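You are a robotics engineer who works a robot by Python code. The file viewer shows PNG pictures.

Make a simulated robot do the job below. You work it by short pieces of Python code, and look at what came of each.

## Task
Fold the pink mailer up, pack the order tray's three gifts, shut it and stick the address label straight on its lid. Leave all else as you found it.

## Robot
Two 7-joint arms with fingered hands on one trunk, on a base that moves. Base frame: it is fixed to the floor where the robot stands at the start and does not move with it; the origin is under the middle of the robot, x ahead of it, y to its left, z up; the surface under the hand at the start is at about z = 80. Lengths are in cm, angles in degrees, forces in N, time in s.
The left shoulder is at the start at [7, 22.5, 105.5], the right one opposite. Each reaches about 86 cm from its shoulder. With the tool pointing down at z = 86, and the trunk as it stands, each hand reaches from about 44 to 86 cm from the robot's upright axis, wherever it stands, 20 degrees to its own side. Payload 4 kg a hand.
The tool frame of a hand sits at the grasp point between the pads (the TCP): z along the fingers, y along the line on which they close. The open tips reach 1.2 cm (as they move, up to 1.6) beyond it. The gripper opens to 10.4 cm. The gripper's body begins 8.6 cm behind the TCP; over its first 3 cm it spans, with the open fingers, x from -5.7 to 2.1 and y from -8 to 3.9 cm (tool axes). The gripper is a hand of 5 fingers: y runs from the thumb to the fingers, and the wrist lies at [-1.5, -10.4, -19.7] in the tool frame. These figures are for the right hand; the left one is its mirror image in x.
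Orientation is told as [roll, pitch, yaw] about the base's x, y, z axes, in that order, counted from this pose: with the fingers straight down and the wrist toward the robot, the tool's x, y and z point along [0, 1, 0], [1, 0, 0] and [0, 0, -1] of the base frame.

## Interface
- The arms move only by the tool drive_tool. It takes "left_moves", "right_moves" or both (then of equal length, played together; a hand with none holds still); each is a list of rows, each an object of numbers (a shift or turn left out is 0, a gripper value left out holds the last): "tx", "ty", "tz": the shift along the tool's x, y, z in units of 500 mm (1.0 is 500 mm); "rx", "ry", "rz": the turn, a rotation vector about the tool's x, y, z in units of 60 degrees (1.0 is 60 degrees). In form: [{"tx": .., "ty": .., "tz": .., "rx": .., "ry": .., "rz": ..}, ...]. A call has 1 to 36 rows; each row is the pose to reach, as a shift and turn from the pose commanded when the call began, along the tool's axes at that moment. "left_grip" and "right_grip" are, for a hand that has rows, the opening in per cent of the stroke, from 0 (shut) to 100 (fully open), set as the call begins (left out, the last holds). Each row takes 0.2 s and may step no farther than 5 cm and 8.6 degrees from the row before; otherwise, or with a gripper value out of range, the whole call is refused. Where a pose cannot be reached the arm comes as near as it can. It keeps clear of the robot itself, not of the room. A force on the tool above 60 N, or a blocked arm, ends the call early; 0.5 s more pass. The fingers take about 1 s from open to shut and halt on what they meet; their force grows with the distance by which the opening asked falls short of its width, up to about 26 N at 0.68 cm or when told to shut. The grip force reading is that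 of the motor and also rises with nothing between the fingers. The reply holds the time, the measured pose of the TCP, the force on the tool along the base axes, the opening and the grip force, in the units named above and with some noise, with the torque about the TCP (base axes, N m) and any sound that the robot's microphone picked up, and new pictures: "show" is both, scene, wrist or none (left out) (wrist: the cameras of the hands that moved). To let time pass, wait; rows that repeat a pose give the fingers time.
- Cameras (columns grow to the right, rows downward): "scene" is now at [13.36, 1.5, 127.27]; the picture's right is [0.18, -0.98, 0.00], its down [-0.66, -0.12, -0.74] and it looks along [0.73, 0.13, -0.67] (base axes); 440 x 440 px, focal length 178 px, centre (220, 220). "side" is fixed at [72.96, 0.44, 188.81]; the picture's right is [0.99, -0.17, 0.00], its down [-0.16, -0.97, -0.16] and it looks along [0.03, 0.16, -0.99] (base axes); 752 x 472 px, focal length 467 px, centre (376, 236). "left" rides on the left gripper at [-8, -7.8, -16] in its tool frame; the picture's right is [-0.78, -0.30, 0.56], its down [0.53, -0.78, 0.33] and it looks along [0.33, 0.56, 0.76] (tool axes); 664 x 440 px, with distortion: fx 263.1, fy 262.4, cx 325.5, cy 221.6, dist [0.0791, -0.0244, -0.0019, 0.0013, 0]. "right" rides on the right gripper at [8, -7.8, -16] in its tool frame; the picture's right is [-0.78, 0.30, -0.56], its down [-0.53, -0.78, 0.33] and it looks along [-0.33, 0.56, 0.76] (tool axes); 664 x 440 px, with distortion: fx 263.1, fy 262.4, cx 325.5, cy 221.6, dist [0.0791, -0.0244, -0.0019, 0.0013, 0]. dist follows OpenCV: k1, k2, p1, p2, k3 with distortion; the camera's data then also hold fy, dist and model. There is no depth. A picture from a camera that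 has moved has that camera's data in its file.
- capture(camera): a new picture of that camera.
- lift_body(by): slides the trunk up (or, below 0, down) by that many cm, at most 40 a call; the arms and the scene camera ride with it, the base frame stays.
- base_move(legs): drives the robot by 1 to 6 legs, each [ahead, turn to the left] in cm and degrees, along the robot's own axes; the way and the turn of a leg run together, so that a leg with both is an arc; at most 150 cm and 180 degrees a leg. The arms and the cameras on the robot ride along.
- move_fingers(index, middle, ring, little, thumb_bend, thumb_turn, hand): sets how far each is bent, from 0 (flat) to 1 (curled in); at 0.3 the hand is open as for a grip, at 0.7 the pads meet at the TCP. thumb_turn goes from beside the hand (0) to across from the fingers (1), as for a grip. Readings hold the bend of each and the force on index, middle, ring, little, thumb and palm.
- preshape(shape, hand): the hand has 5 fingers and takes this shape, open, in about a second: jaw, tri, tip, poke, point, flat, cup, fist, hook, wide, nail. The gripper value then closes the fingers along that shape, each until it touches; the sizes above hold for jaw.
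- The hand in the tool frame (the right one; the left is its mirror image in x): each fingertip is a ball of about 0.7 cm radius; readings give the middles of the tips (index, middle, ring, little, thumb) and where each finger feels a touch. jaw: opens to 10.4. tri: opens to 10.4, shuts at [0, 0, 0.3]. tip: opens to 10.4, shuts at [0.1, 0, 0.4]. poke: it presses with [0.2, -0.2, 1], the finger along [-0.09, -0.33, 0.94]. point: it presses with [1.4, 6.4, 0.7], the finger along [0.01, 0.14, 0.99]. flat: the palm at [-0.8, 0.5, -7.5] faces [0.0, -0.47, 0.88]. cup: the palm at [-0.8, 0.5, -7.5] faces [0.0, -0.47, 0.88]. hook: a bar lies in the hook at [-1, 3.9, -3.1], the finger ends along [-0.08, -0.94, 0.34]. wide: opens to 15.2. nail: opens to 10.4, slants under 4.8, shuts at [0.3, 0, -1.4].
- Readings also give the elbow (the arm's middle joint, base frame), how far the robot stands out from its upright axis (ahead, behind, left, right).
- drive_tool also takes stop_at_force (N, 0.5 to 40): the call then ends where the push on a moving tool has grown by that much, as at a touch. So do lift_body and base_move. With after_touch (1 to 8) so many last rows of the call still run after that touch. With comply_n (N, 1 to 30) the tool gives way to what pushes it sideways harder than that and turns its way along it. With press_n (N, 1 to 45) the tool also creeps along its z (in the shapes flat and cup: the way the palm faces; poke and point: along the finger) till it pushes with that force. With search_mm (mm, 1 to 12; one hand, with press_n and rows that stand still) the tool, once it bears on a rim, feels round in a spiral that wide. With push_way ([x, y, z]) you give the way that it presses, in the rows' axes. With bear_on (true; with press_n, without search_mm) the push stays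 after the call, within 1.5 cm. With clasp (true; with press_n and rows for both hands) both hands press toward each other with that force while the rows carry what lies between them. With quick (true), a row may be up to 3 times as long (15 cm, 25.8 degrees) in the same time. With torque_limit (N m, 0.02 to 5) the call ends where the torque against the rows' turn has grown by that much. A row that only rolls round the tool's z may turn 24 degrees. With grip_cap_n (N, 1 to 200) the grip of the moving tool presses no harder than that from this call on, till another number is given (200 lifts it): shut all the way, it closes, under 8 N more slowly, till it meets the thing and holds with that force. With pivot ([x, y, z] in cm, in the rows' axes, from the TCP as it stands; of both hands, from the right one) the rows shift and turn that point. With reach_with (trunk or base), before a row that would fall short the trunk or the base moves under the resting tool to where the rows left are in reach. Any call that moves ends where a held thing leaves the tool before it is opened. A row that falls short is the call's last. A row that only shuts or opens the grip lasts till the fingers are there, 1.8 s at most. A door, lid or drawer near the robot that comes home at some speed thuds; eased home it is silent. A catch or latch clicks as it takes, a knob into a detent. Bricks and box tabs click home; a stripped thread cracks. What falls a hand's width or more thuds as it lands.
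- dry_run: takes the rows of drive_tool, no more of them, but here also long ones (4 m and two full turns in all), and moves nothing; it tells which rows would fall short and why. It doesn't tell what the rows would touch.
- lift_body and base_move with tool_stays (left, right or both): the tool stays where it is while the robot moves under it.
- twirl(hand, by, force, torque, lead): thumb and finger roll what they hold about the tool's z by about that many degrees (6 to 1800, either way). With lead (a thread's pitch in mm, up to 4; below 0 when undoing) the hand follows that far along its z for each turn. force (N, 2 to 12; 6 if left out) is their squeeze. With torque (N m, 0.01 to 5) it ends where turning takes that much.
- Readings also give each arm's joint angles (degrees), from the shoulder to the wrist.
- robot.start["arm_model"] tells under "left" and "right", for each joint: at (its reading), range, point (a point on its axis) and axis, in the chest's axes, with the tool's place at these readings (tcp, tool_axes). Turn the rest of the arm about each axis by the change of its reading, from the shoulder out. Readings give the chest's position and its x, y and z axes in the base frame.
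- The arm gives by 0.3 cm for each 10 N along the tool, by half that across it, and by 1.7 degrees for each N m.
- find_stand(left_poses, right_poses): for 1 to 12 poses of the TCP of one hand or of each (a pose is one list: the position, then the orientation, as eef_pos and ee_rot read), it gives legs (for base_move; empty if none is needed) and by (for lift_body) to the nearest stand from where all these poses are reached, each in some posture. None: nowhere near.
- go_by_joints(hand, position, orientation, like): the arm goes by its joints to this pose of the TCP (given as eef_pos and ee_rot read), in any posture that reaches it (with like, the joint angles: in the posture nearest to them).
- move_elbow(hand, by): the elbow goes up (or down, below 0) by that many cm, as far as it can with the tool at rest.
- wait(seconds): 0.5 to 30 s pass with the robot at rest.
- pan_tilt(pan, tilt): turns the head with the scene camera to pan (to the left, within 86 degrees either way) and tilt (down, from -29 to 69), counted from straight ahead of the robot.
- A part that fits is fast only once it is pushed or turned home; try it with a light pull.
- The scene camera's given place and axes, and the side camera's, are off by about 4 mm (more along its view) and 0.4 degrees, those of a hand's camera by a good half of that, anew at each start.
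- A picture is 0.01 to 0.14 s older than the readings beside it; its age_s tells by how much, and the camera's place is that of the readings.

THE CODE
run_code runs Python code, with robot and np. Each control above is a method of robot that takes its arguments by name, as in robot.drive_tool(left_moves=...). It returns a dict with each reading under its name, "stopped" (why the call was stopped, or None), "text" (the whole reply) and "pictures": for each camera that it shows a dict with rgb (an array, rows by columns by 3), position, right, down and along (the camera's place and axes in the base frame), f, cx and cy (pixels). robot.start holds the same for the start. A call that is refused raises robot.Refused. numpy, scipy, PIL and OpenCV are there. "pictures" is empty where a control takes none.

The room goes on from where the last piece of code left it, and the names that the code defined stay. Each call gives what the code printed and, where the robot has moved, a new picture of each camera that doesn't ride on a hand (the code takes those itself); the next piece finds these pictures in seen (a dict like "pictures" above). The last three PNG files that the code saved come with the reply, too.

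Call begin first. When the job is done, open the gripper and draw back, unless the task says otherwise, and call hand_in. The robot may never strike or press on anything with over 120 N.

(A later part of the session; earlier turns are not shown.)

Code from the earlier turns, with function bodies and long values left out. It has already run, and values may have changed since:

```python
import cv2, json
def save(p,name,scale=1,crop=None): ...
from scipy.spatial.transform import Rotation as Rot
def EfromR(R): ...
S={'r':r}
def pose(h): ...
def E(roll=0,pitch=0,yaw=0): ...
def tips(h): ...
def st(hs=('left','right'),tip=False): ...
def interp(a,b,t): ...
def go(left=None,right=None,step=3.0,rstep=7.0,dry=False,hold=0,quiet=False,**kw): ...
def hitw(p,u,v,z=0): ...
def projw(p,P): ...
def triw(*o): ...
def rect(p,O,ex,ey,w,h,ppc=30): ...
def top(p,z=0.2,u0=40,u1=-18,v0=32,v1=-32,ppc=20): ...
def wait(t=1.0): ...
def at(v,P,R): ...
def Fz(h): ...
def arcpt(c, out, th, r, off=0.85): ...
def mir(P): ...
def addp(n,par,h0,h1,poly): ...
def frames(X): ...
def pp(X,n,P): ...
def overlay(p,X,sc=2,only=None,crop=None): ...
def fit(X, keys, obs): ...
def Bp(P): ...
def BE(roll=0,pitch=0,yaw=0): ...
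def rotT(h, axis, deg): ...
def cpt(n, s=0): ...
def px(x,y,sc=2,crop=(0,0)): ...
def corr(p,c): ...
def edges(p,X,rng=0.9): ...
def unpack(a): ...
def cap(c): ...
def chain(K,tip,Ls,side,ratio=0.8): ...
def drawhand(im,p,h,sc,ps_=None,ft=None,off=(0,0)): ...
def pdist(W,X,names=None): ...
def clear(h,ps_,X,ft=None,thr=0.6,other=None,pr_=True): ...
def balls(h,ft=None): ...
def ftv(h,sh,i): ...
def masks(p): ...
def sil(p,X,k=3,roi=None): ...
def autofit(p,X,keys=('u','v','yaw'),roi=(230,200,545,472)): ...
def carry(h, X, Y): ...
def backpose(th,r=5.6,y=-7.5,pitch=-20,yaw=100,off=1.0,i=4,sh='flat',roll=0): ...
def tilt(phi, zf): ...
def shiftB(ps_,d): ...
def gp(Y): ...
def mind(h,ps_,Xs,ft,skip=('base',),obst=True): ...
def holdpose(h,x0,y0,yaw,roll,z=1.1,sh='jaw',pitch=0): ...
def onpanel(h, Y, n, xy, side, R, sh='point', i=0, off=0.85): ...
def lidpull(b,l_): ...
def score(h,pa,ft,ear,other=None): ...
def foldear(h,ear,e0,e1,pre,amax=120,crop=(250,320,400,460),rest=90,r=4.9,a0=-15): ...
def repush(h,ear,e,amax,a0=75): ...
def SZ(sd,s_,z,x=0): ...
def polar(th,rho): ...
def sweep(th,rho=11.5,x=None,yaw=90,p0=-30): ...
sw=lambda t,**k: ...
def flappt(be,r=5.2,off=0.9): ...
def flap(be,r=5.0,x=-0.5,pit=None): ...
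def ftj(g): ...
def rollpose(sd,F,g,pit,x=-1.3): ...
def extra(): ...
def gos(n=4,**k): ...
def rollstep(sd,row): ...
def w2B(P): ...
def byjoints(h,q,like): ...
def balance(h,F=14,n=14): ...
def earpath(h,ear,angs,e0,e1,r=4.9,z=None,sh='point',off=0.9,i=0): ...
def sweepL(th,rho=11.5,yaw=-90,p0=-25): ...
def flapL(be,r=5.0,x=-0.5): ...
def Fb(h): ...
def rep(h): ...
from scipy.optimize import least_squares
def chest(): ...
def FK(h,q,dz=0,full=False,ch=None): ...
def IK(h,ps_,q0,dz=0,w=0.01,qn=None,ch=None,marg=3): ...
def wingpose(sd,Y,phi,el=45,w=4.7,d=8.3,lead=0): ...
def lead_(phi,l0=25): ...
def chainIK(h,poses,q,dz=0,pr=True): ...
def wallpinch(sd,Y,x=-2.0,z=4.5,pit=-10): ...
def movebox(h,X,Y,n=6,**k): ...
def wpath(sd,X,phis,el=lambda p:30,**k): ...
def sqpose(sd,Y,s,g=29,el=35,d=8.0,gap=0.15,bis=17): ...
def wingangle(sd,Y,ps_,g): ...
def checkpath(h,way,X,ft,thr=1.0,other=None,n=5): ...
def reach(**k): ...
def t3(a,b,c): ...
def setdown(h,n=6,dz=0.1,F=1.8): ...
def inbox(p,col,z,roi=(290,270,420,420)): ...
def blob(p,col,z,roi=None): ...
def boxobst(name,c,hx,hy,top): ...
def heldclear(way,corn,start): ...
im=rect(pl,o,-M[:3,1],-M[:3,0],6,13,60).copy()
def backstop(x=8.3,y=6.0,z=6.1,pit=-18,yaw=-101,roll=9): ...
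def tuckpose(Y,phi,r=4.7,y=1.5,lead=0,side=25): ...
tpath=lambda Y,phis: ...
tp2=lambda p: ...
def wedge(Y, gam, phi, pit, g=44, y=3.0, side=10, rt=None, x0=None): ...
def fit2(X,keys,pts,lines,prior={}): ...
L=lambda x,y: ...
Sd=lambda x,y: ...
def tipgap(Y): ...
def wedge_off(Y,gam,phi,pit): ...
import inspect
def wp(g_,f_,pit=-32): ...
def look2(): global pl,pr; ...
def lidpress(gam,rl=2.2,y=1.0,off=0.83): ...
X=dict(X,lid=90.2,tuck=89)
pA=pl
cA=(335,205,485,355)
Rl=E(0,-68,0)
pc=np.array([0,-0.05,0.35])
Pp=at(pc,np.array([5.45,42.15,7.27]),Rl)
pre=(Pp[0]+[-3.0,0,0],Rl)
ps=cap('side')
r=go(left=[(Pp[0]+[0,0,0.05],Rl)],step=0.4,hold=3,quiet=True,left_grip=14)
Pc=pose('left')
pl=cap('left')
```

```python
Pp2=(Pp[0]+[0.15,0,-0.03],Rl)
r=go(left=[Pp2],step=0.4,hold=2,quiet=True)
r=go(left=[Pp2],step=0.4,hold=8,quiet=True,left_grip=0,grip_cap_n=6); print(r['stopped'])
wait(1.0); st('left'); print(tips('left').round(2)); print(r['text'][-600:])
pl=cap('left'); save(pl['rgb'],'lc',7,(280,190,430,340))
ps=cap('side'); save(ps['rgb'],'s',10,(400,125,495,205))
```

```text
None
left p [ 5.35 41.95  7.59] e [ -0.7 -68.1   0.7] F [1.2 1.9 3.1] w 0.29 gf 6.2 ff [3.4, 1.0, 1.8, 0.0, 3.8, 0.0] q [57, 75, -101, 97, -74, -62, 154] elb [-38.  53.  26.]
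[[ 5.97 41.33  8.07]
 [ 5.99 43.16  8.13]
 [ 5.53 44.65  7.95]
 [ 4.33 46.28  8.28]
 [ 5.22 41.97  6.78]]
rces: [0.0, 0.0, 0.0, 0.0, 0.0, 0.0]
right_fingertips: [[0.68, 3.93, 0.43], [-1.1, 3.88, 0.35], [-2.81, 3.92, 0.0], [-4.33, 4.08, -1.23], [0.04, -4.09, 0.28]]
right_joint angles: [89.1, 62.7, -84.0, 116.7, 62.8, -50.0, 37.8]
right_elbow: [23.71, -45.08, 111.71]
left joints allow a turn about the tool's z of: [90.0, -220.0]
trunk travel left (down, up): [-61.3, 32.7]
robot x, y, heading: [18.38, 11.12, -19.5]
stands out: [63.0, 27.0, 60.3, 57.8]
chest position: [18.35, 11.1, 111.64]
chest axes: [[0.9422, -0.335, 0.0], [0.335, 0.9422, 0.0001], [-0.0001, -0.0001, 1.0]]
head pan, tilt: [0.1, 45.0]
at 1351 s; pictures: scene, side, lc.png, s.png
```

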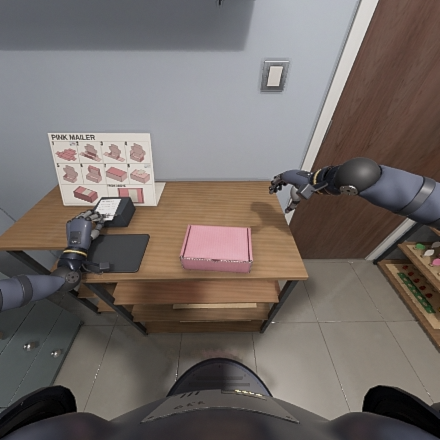

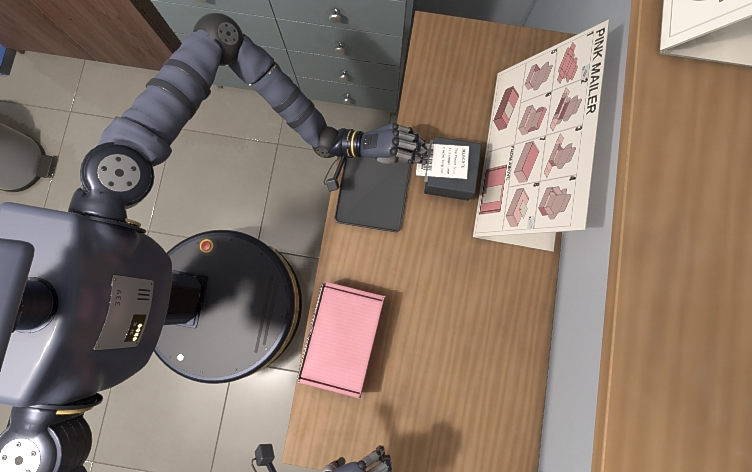

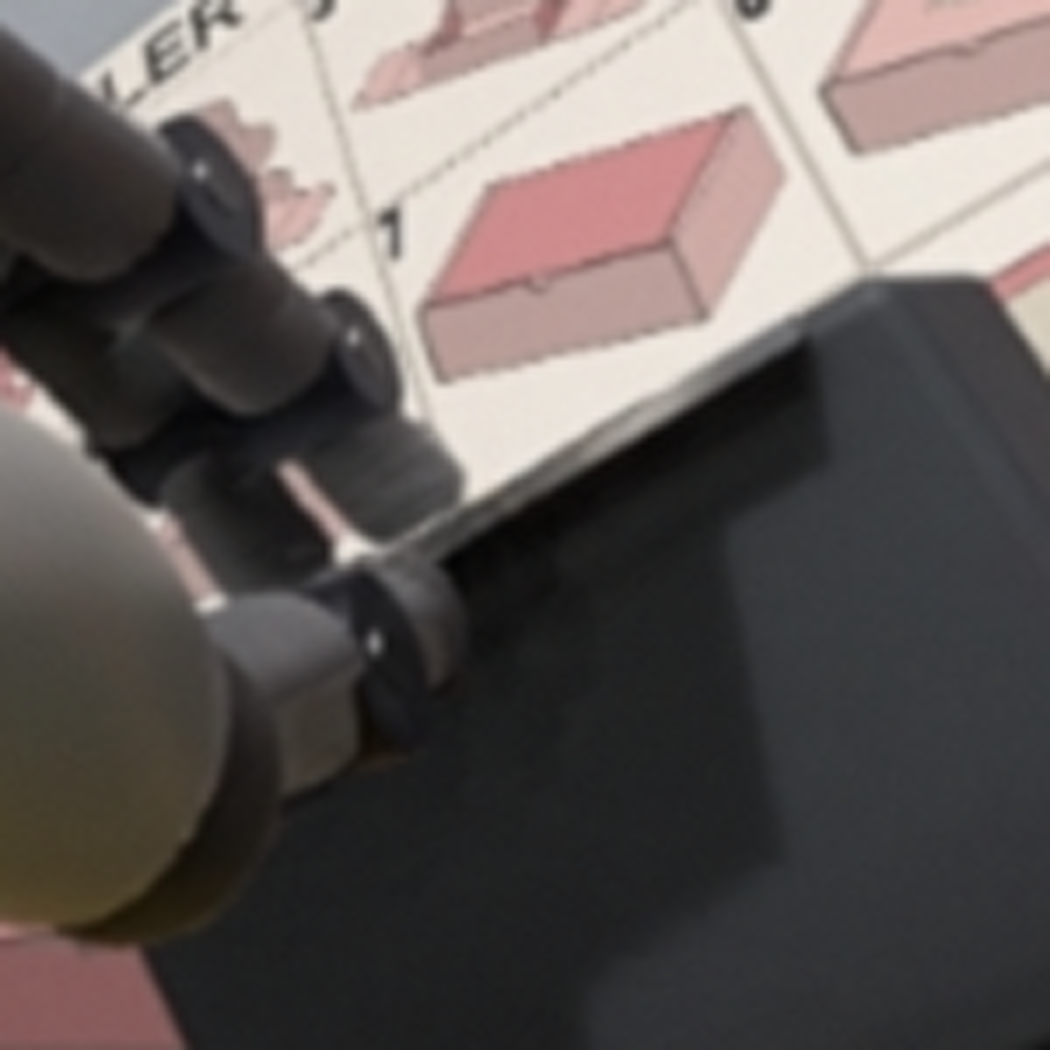

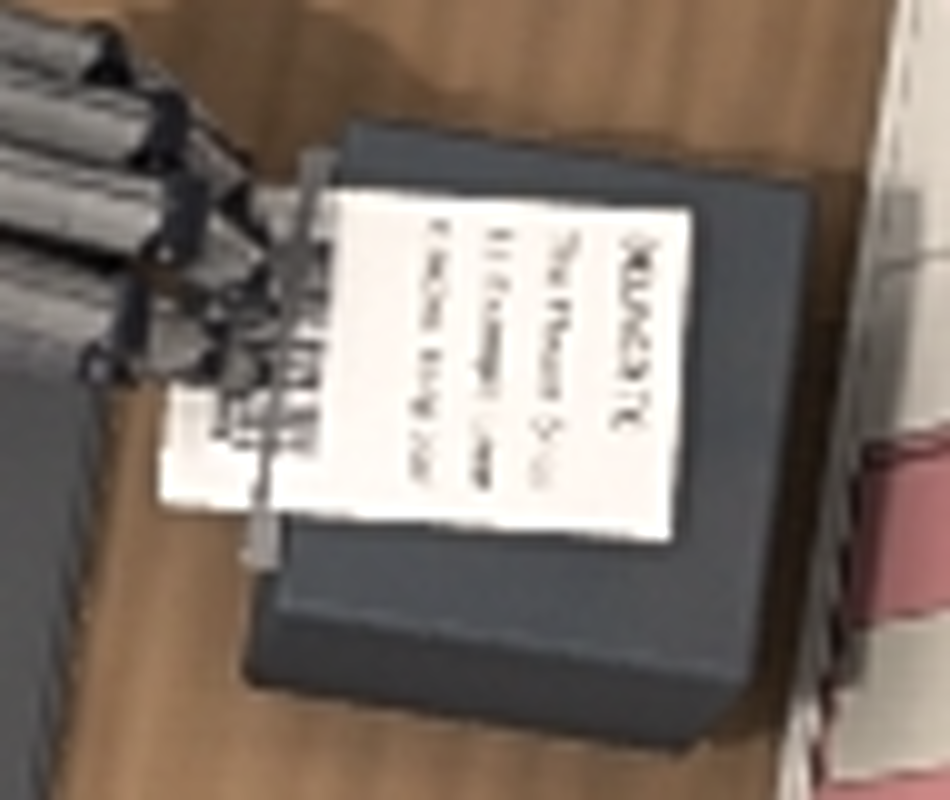

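```python
r=go(left=[(Pp2[0]+[0,0,0.8],Rl),(Pp2[0]+[0,0,2.0],E(0,-71,0))],step=0.25,rstep=1,hold=3,quiet=True); print(r['stopped'])
wait(0.5); st('left'); print(tips('left').round(2)); print(extra())
pl=cap('left'); save(pl['rgb'],'lc',7,(280,190,430,340))
ps=cap('side'); save(ps['rgb'],'s',10,(400,125,495,205))
```

```text
None
left p [ 5.32 42.24  9.27] e [  0.2 -70.9   0. ] F [ 0.3  0.2 -0.6] w 0.28 gf 5.7 ff [2.4, 0.5, 0.6, 0.1, 3.3, 0.0] q [57, 76, -100, 98, -75, -64, 154] elb [-38.  54.  26.]
[[ 5.88 41.66  9.68]
 [ 5.7  43.26  9.62]
 [ 5.36 45.03  9.55]
 [ 4.25 46.56  9.94]
 [ 5.23 42.26  8.46]]
[]
at 1354 s; pictures: scene, side, lc.png, s.png
```

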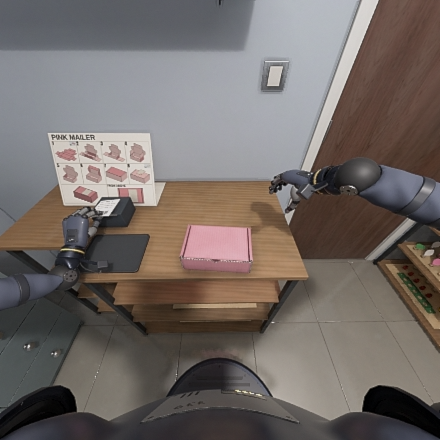

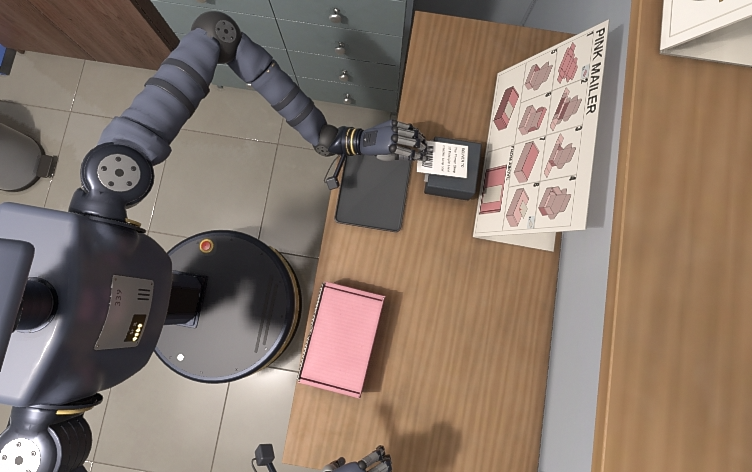

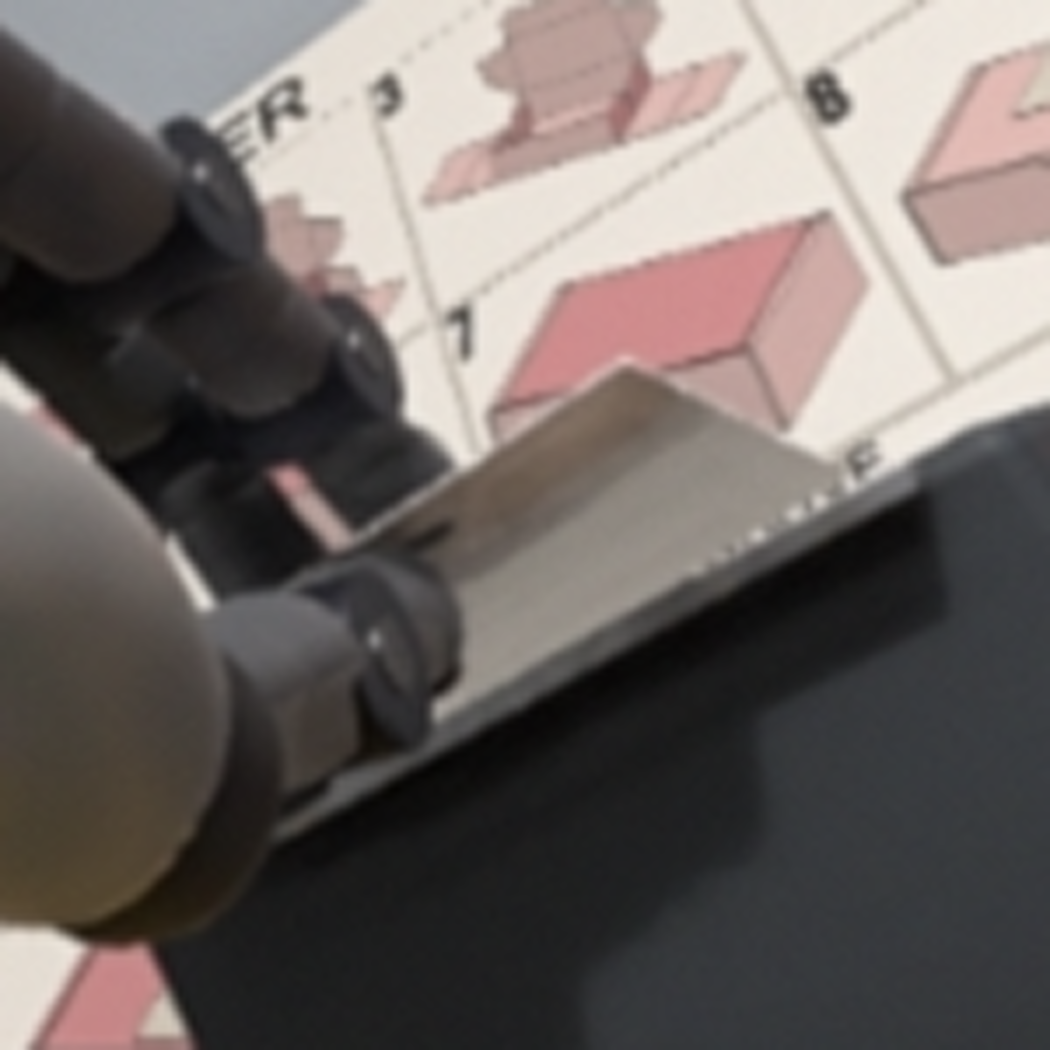

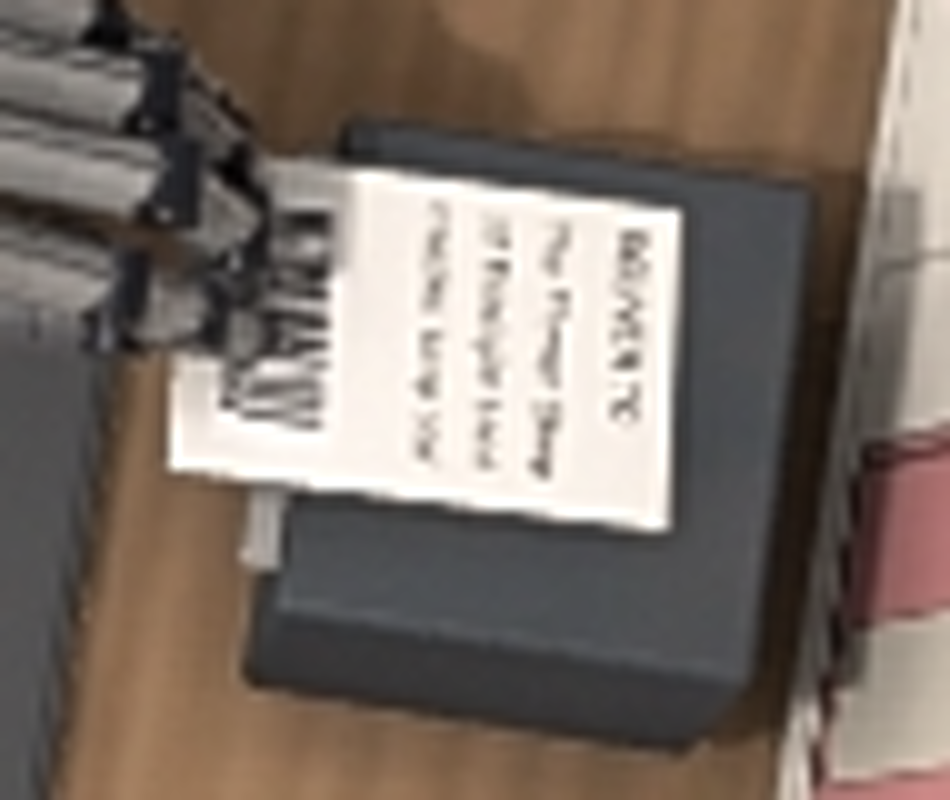

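```python
way=[(np.array([5.2,42.15,12.0]),E(0,-76,0)),(np.array([5.0,42.15,15.0]),E(0,-83,0)),(np.array([4.8,42.15,17.0]),E(0,-86,0))]
checkpath('left',way,X,ftj(0))
if reach(left=way):
    r=go(left=way,step=0.5,rstep=1.5,hold=3,quiet=True); print(r['stopped'])
wait(0.5); st('left'); print(tips('left').round(2)); print(extra())
pl=cap('left'); save(pl['rgb'],'lc',7,(280,190,430,340))
ps=cap('side'); save(ps['rgb'],'s',10,(400,110,495,190))
```

```text
path left clear
every row is in reach
left fingertips at the last pose, as now bent (base frame): [[87.9, 31.3, 97.5], [88.4, 33.0, 97.5], [88.5, 34.7, 97.3], [88.0, 36.5, 97.4], [87.8, 32.0, 96.2]]
None
left p [ 4.69 42.22 17.08] e [ -2.  -86.2   1.8] F [-0.3  0.4  0.4] w 0.16 gf 6.6 ff [2.5, 0.3, 0.6, 0.1, 3.4, 0.0] q [57, 76, -96, 99, -81, -74, 156] elb [-38.  54.  26.]
[[ 5.12 41.64 17.62]
 [ 4.97 43.24 17.52]
 [ 4.68 45.02 17.36]
 [ 3.52 46.56 17.43]
 [ 4.8  42.21 16.43]]
[]
at 1359 s; pictures: scene, side, lc.png, s.png
```

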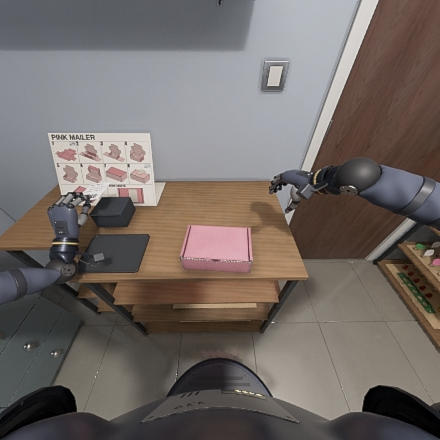

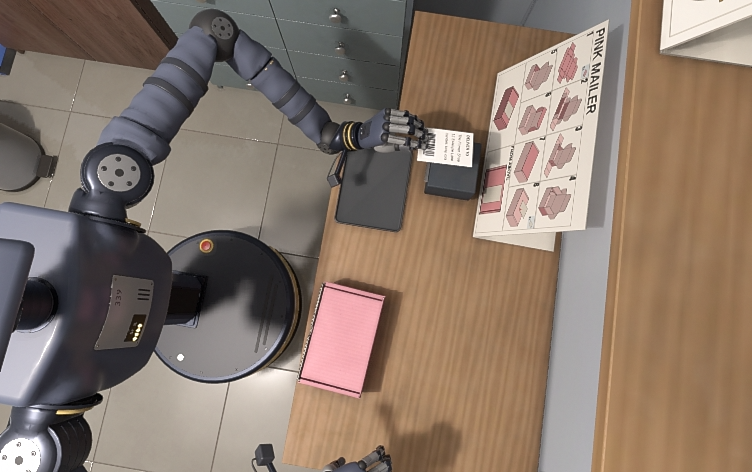

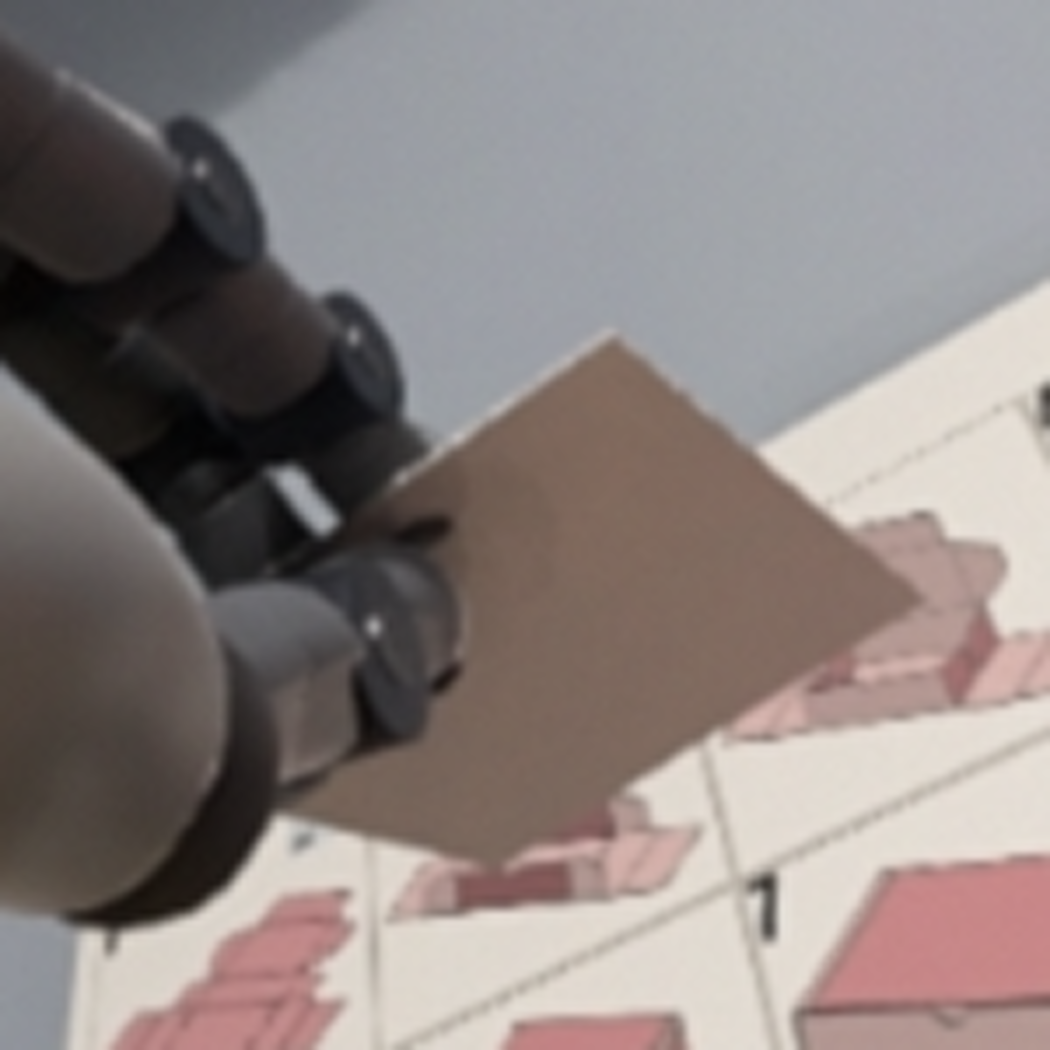

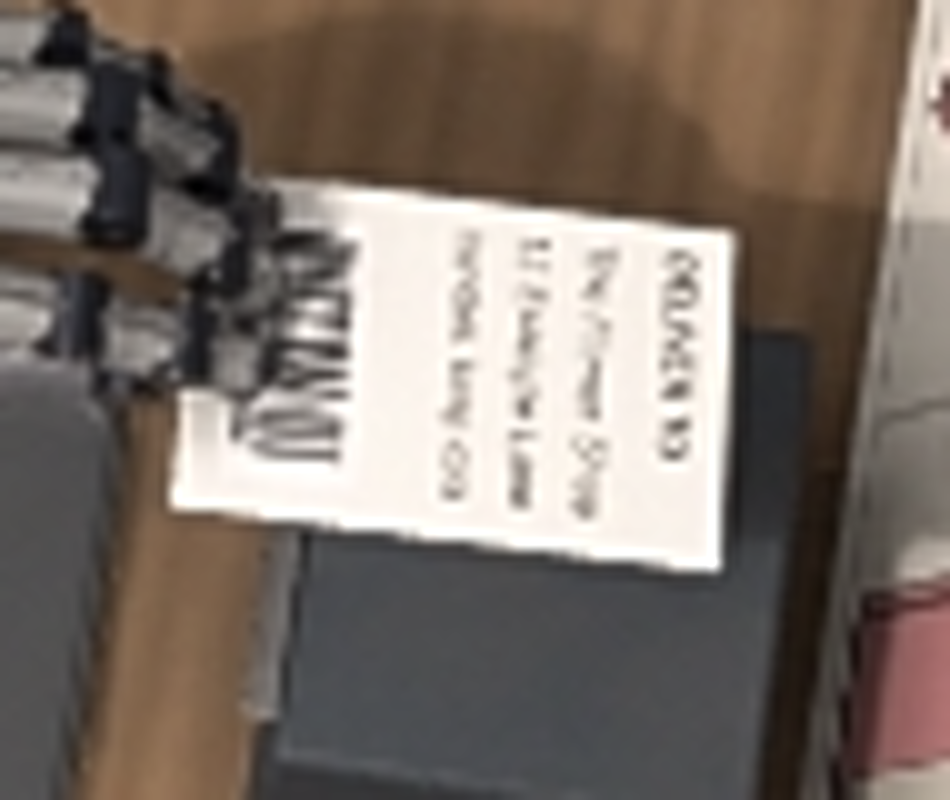

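```python
LL,LW=11.6,7.7
def labpts(p6,Ll=LL,Lw=LW):
    R=Rot.from_euler('xyz',p6[3:6],degrees=True).as_matrix()
    return np.array([[-Ll/2,-Lw/2,0],[Ll/2,-Lw/2,0],[Ll/2,Lw/2,0],[-Ll/2,Lw/2,0]])@R.T+p6[:3]   # nearR, farR, farL, nearL
def labfit(obs,p0):
    def f(p):
        C=labpts(p); return np.concatenate([np.array(projw(pic,C[i])).ravel()[:2]-np.array(uv) for pic,i,uv in obs])
    o=least_squares(f,p0); return o.x,o.fun.round(2)
cl=(280,190,430,340); cs=(400,110,495,190)
obs=[(pl,0,px(615,335,7,cl)),(pl,1,px(922,597,7,cl)),(pl,2,px(497,870,7,cl)),(ps,0,px(170,507,10,cs)),(ps,1,px(718,570,10,cs)),(ps,2,px(735,232,10,cs))]
p6,res=labfit(obs,np.array([10,42,16,0,8,3.])); print(p6.round(2),res); print(labpts(p6).round(2))
Pc=pose('left'); print('in tool',((labpts(p6)-Pc[0])@Pc[1]).round(2))
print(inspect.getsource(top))
im=top(ps,7.0,-16,6,-14,14,40); save(im,'t',1)
```

```text
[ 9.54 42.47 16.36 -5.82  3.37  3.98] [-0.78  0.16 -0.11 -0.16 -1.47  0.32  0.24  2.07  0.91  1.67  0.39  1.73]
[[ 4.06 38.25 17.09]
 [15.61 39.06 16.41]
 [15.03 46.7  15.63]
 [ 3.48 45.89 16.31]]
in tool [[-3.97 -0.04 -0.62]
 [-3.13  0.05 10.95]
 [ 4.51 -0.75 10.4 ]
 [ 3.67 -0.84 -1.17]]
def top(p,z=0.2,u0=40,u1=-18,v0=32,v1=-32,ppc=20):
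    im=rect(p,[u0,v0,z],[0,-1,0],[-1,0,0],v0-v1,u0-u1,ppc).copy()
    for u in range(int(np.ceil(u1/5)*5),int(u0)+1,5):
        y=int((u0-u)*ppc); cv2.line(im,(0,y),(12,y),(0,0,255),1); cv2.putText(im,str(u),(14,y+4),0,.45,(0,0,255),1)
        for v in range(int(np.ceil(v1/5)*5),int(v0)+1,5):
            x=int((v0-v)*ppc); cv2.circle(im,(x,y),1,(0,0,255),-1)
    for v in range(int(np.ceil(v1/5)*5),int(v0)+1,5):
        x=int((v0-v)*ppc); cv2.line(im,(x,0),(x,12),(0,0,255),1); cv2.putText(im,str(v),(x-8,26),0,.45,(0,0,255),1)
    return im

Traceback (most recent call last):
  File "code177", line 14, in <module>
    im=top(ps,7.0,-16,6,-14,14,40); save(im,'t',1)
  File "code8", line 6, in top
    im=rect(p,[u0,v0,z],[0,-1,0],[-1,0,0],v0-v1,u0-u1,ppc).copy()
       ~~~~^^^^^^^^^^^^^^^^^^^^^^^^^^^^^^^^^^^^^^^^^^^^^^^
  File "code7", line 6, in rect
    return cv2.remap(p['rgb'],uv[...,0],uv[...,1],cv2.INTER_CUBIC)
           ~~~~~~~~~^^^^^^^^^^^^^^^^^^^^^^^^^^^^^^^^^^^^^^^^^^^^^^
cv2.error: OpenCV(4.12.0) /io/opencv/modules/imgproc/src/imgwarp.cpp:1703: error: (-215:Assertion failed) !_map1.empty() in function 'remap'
at 1359 s; pictures: none, as the robot has not moved
```

```python
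from scipy.ndimage import map_coordinates, gaussian_filter1d
def avgcap(cam,n=4):
    ps_=[cap(cam) for _ in range(n)]; p=dict(ps_[-1]); p['rgb']=np.clip(np.mean([q['rgb'].astype(float) for q in ps_],0)+0.5,0,255).astype(np.uint8); return p
def topB(p,z=7.1,x0=9,x1=-9,y0=12.5,y1=-12.5,ppc=44):
    O=Bp([x0,y0,0]); O[2]=z
    ex=Bp([1,0,0])-Bp([0,0,0]); ey=Bp([0,1,0])-Bp([0,0,0])
    im=rect(p,O,-ey,-ex,y0-y1,x0-x1,ppc).copy()
    for x in range(int(np.ceil(x1)),int(x0)+1):
        r_=int((x0-x)*ppc); cv2.line(im,(0,r_),(10,r_),(0,0,255),1); cv2.putText(im,str(x),(12,r_+4),0,.4,(0,0,255),1)
    for y in range(int(np.ceil(y1)),int(y0)+1):
        c_=int((y0-y)*ppc); cv2.line(im,(c_,0),(c_,10),(0,0,255),1); cv2.putText(im,str(y),(c_-6,22),0,.4,(0,0,255),1)
    return im
def edge(p,a,b,z,w=0.6,n=25,f=lambda c:c.sum(-1),mode='grad',sg=1):
    # a,b: blank xy ends; search along the left normal; returns points (blank xy)
    a=np.array(a,float); b=np.array(b,float); d=(b-a)/np.linalg.norm(b-a); nn=np.array([-d[1],d[0]]); s=np.linspace(-w,w,int(2*w/0.02)+1); out=[]
    for t in np.linspace(0,1,n):
        c=a+(b-a)*t; Q=c+s[:,None]*nn; zz=z[0]+(z[1]-z[0])*t if np.ndim(z) else z
        Wp=np.array([Bp([q[0],q[1],0]) for q in Q[[0,-1]]]); Wp[:,2]=zz; Wp=Wp[0]+np.linspace(0,1,len(s))[:,None]*(Wp[1]-Wp[0])
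        uv=np.array(projw(p,Wp)).reshape(-1,2)
        col=np.stack([map_coordinates(p['rgb'][...,k].astype(float),[uv[:,1]-0.5*HALF,uv[:,0]-0.5*HALF],order=3) for k in range(3)],-1)
        g=f(col); g=sg*(gaussian_filter1d(g,4,order=1,mode='nearest') if mode=='grad' else gaussian_filter1d(g,4,mode='nearest'))
        out.append(c+s[np.argmax(g)]*nn)
    return np.array(out)
HALF=0
def linefit(P,ax):
    # ax=0: x as function of y
    k=np.ones(len(P),bool)
    for _ in range(3):
        c=np.polyfit(P[k,1-ax],P[k,ax],1); r_=P[:,ax]-np.polyval(c,P[:,1-ax]); k=np.abs(r_)<max(0.04,2*r_[k].std())
    ang=np.degrees(np.arctan(c[0]))*(-1 if ax==0 else 1)
    return dict(mid=round(float(np.polyval(c,P[:,1-ax].mean())),2),ang=round(float(ang),2),sd=round(float(r_[k].std()),3),n=int(k.sum()))
ps0=avgcap('side')
save(topB(ps0),'t',1)
pink=lambda c:c[...,2]
print('back',linefit(edge(ps0,(6.9,-9),(6.9,9),7.1,f=pink),0))
print('gapL',linefit(edge(ps0,(-5.5,9.75),(5.5,9.75),7.1,mode='val',sg=-1),1))
print('gapR',linefit(edge(ps0,(-5.5,-9.75),(5.5,-9.75),7.1,mode='val',sg=-1),1))
print('outL',linefit(edge(ps0,(-5.5,11),(5.5,11),7.1,f=pink,sg=-1),1))
print('outR',linefit(edge(ps0,(-5.5,-11),(5.5,-11),7.1,f=pink,sg=1),1))
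print('lidfront',linefit(edge(ps0,(-6.3,-9),(-6.3,9),6.9,f=pink,sg=-1),0))
```

```text
back {'mid': 6.56, 'ang': 0.33, 'sd': 0.018, 'n': 25}
gapL {'mid': 9.98, 'ang': 0.37, 'sd': 0.013, 'n': 25}
gapR {'mid': -10.01, 'ang': 0.09, 'sd': 0.012, 'n': 25}
outL {'mid': 11.02, 'ang': 0.34, 'sd': 0.028, 'n': 24}
outR {'mid': -11.01, 'ang': 0.14, 'sd': 0.018, 'n': 24}
lidfront {'mid': -6.67, 'ang': 0.34, 'sd': 0.021, 'n': 24}
at 1359 s; pictures: t.png
```

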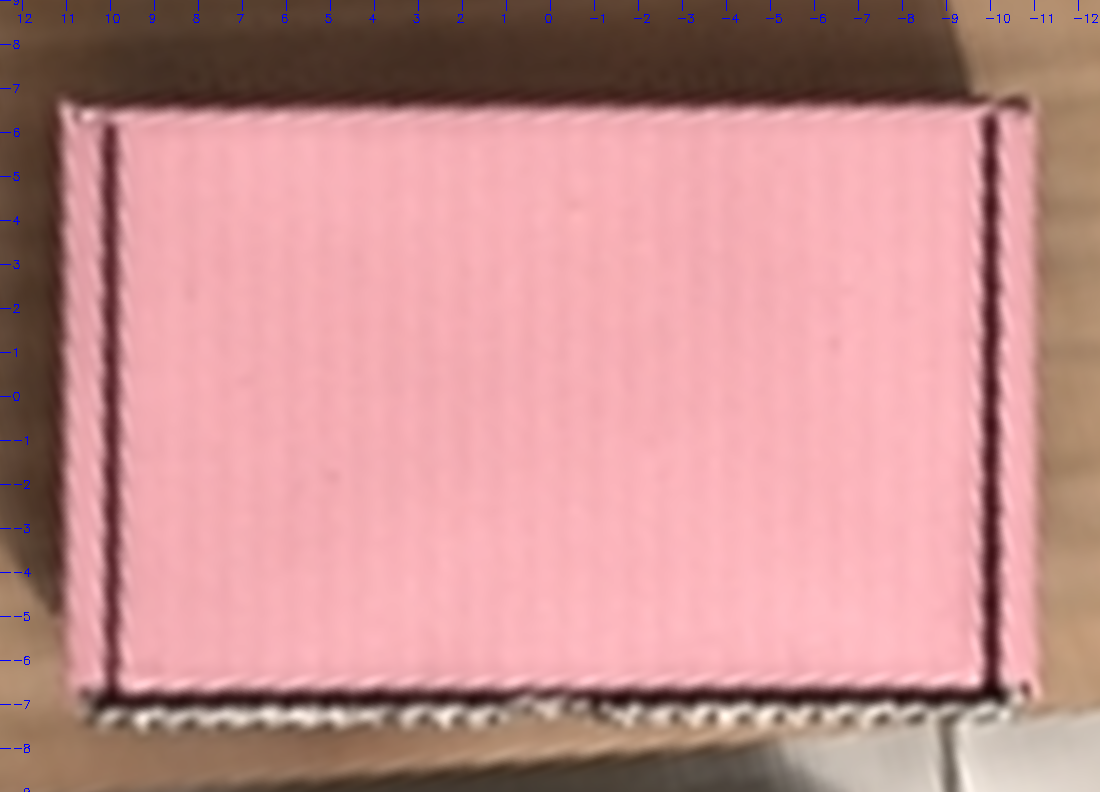

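```python
X=dict(X,yaw=X['yaw']+0.28,u=X['u']-0.05)
Pc=pose('left'); Rlab=Rot.from_euler('xyz',p6[3:6],degrees=True).as_matrix()
LT=(Pc[1].T@(p6[:3]-Pc[0]),Pc[1].T@Rlab)   # label in tool
def handfor(slope,zfar,xfar=5.8,y=-1.9,yaw=0,roll=0,LT_=None):
    LT_=LT_ or LT
    R=Rot.from_euler('xyz',[roll,slope,X['yaw']+yaw],degrees=True).as_matrix()
    F=Bp([xfar,y,0]); F[2]=zfar; C=F-R[:,0]*LL/2
    Rh=R@LT_[1].T; return (C-Rh@LT_[0],Rh)
ftL=np.array(S['r']['left_fingertips'])
for sl in (7,9,11,13,15):
    H=handfor(sl,7.3); print(sl,w2B(H[0]).round(2),EfromR(H[1]).round(1),'thumb',w2B(H[0]+H[1]@ftL[4]).round(2)); clear('left',H,X,ftL,thr=1.0)
H=handfor(11,7.3); n_,C_,r_=balls('left',ftL)
for a,c,r in zip(n_,C_,r_):
    if a.startswith('th'): print(a,w2B(H[0]+H[1]@c).round(2),round(r,2))
```

```text
7 [-4.76 -1.86  9.04] [ 34.4 -80.5 -43.7] thumb [-4.69 -1.81  8.38]
front:th2-0.9,th3-0.8  lid:th2-0.4,th3-0.3  tuck:th2-0.4,th3-0.3
9 [-4.69 -1.86  9.4 ] [ 27.9 -78.9 -37.3] thumb [-4.65 -1.81  8.75]
front:th2-0.5,th3-0.4  lid:th2-0.0,th3+0.1  tuck:th2-0.0,th3+0.1
11 [-4.61 -1.86  9.77] [ 23.  -77.1 -32.6] thumb [-4.59 -1.81  9.11]
front:th2-0.0,th3+0.1  lid:th2+0.4,th3+0.5  tuck:th2+0.4,th3+0.5
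13 [-4.52 -1.86 10.13] [ 19.4 -75.3 -29. ] thumb [-4.52 -1.81  9.48]
front:th2+0.4,th3+0.5  lid:th2+0.8,th3+0.9  tuck:th2+0.8,th3+0.9
15 [-4.42 -1.86 10.49] [ 16.5 -73.5 -26.2] thumb [-4.44 -1.81  9.83]
front:th2+0.9,th3+1.0
th1 [-15.02  -1.43   8.84] 1.8
th1 [-14.23  -1.46   8.72] 1.75
th1 [-13.44  -1.49   8.59] 1.7
th1 [-12.65  -1.52   8.47] 1.65
th1 [-11.86  -1.55   8.35] 1.6
th1 [-11.07  -1.58   8.22] 1.55
th1 [-10.28  -1.61   8.1 ] 1.5
th2 [-10.28  -1.61   8.1 ] 1.2
th2 [-9.44 -1.64  8.18] 1.18
th2 [-8.59 -1.67  8.26] 1.15
th2 [-7.74 -1.7   8.34] 1.12
th2 [-6.9  -1.73  8.42] 1.1
th3 [-6.9  -1.73  8.42] 1.0
th3 [-6.13 -1.76  8.65] 0.92
th3 [-5.36 -1.79  8.88] 0.83
th3 [-4.59 -1.81  9.11] 0.75
at 1359 s; pictures: none, as the robot has not moved
```

```python
Hh=handfor(12,10.3)
Pc=pose('left')
way=[(np.array([0,32,17.5]),Pc[1]),interp((np.array([-8,14,17.]),Pc[1]),(np.array([-8,14,17.]),Hh[1]),0.6),(Hh[0]+[0,2,3],Hh[1]),Hh]
checkpath('left',way,X,ftL)
if reach(left=way+[handfor(12,7.3),shiftB(handfor(12,7.3),[-6,0,0])]):
    r=go(left=way,step=1.5,rstep=3,hold=3); print(r['stopped'])
wait(1); st('left'); print(extra())
pl=avgcap('left'); save(pl['rgb'],'l',2)
ps=avgcap('side'); save(topB(ps,z=11),'t',1)
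pr=avgcap('right'); save(pr['rgb'],'r',2)
```

```text
path left clear
every row is in reach
left fingertips at the last pose, as now bent (base frame): [[54.0, -2.8, 90.2], [54.7, -1.3, 90.4], [55.2, 0.4, 90.4], [54.9, 2.2, 90.8], [53.9, -2.0, 89.1]]
  > left joints allow a turn about the tool's z of: [180.0, -100.0]
left p [-10.47  -1.59  12.8 ] e [ 20.7 -76.1 -30.5] F [ 0.3 -0.2 -0.9] w 0.19 gf 6.1 ff [2.1, 1.2, 0.1, 0.1, 3.4, 0.1] q [46, 26, -103, 123, -74, -93, 86] elb [-25.  34.  10.]
None
left p [-10.46  -1.59  12.81] e [ 20.7 -76.1 -30.5] F [-0.3 -0.2 -0.2] w 0.19 gf 6.1 ff [2.0, 1.3, 0.0, 0.1, 3.4, 0.1] q [46, 26, -103, 123, -74, -93, 86] elb [-25.  34.  10.]
[]
at 1368 s; pictures: scene, side, l.png, t.png, r.png
```

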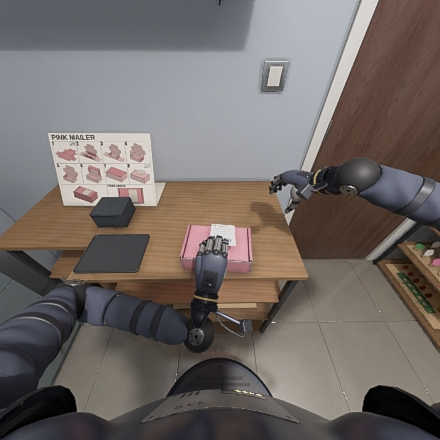

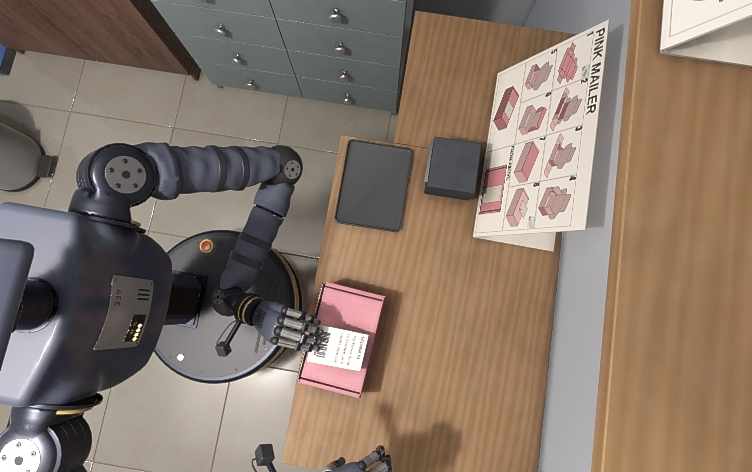

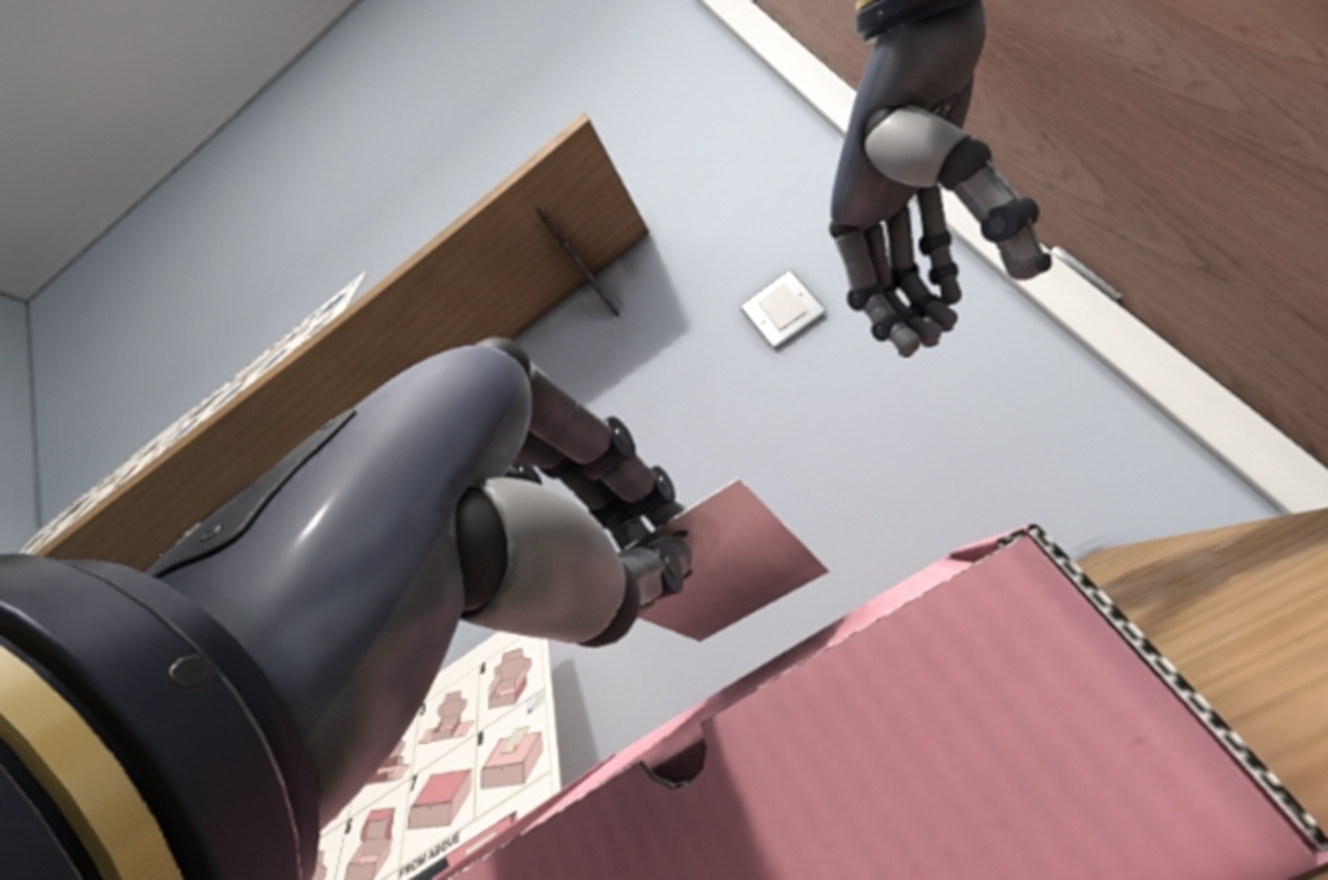

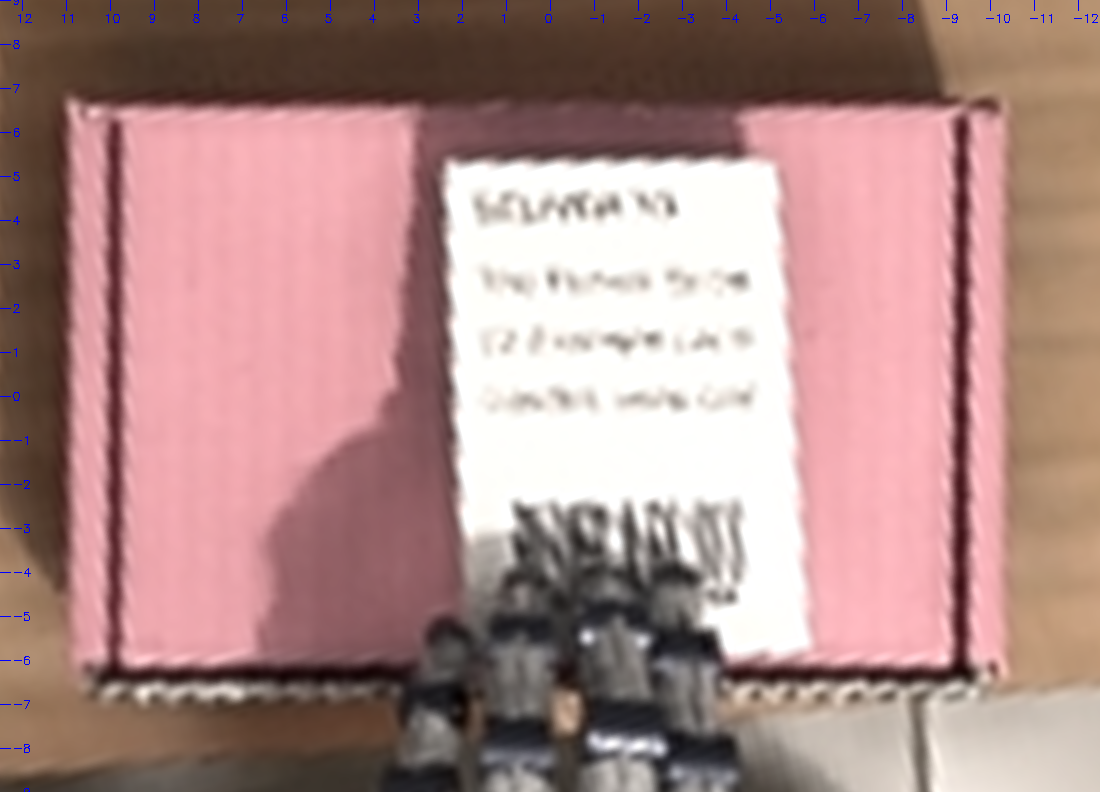

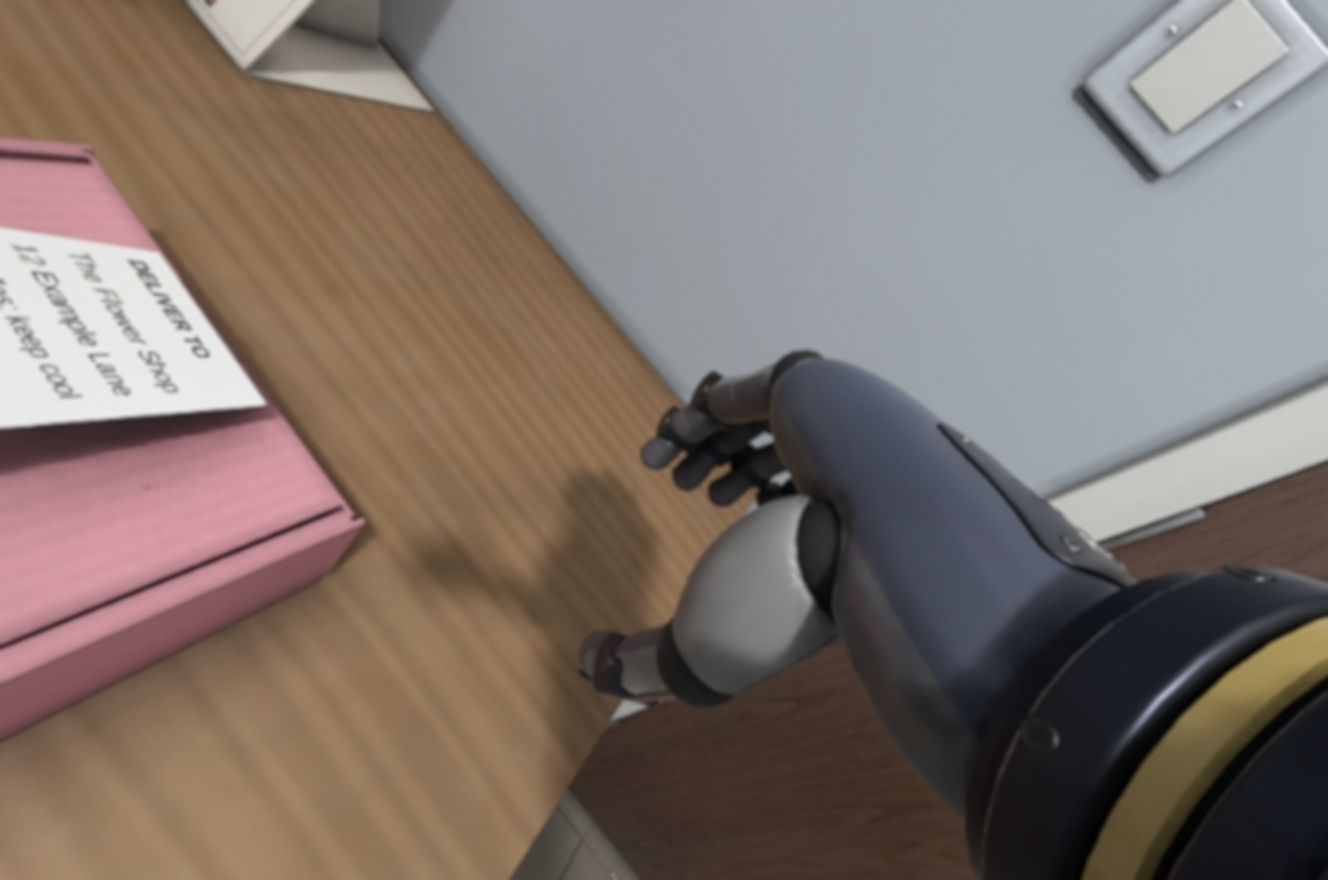

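```python
def tb2uv(p,c,r_,z,x0=9,y0=12.5,ppc=44):
    Q=Bp([x0-r_/ppc,y0-c/ppc,0]); Q[2]=z; return np.array(projw(p,Q)).ravel()[:2]
obs=[(pl,0,px(739,480,2,(0,0,664,440))),(pl,1,px(829,571,2,(0,0,664,440))),(pl,2,px(700,641,2,(0,0,664,440))),
     (pr,1,px(266,405,2,(0,0,664,440))),(pr,2,px(160,251,2,(0,0,664,440))),
     (ps,2,tb2uv(ps,444,160,11)),(ps,1,tb2uv(ps,775,160,11)),(ps,0,tb2uv(ps,812,648,11))]
def labfit2(obs,p0):
    def f(p):
        C=labpts(p[:6],p[6],p[7]); return np.concatenate([np.array(projw(pic,C[i])).ravel()[:2]-np.array(uv) for pic,i,uv in obs]+[[(p[6]-11.5)*5,(p[7]-7.65)*5]])
    o=least_squares(f,np.r_[p0,11.5,7.65]); return o.x,o.fun.round(2)
p8,res=labfit2(obs,np.array([-5.6,-2,11.5,0,12,-4.8])); print(p8.round(2),res); print(w2B(labpts(p8[:6],p8[6],p8[7])).round(2),'yaw rel',p8[5]-X['yaw'])
# camera checks against the box
for nm,p_,uv,z in [('R back-right',pr,px(362,520,2,(0,0,664,440)),7.1),('R back-left',pr,px(92,147,2,(0,0,664,440)),7.1),('R lid back-right',pr,px(340,508,2,(0,0,664,440)),7.1)]:
    print(nm,w2B(hitw(p_,*uv,z)).round(2))
for nm,Q in [('front-right top',[-7.25,-10.9,7.1]),('notchR',[-7.25,-1.0,7.1]),('notchL',[-7.25,1.0,7.1])]:
    Qw=Bp(Q); Qw[2]=Q[2]; print(nm,(np.array(projw(pl,Qw)).ravel()*2+0.5).round(0))
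print('far',linefit(edge(ps,(5.4,-4.8),(5.4,1.8),10.3,f=lambda c:c[...,1]),0))
print('left',linefit(edge(ps,(-2.5,1.9),(4.8,2.2),(12.1,10.4),f=lambda c:c[...,1],sg=-1),1))
print('right',linefit(edge(ps,(-5,-5.7),(4.8,-5.3),(12.6,10.4),f=lambda c:c[...,1],sg=1),1))
```

```text
[-6.05 -1.8  11.06  4.32 16.37 -2.85 11.41  7.6 ] [-0.51  0.3  -0.95  0.81 -2.37 -0.01  1.13  0.87  0.09  1.09 -0.86  1.11 -0.27  0.7  -0.33  0.5  -0.47 -0.25]
[[-5.6  -5.87 12.39]
 [ 5.33 -5.5   9.18]
 [ 5.24  2.08  9.72]
 [-5.7   1.71 12.94]] yaw rel 1.9418666923755565
R back-right [  6.71 -10.98   7.1 ]
R back-left [ 6.84 10.84  7.1 ]
R lid back-right [  6.25 -10.05   7.1 ]
front-right top [1025.  532.]
notchR [684. 730.]
notchL [627. 764.]
far {'mid': 5.35, 'ang': 0.6, 'sd': 0.026, 'n': 25}
left {'mid': 2.25, 'ang': 1.82, 'sd': 0.028, 'n': 25}
right {'mid': -5.43, 'ang': 2.23, 'sd': 0.029, 'n': 25}
at 1368 s; pictures: none, as the robot has not moved
```

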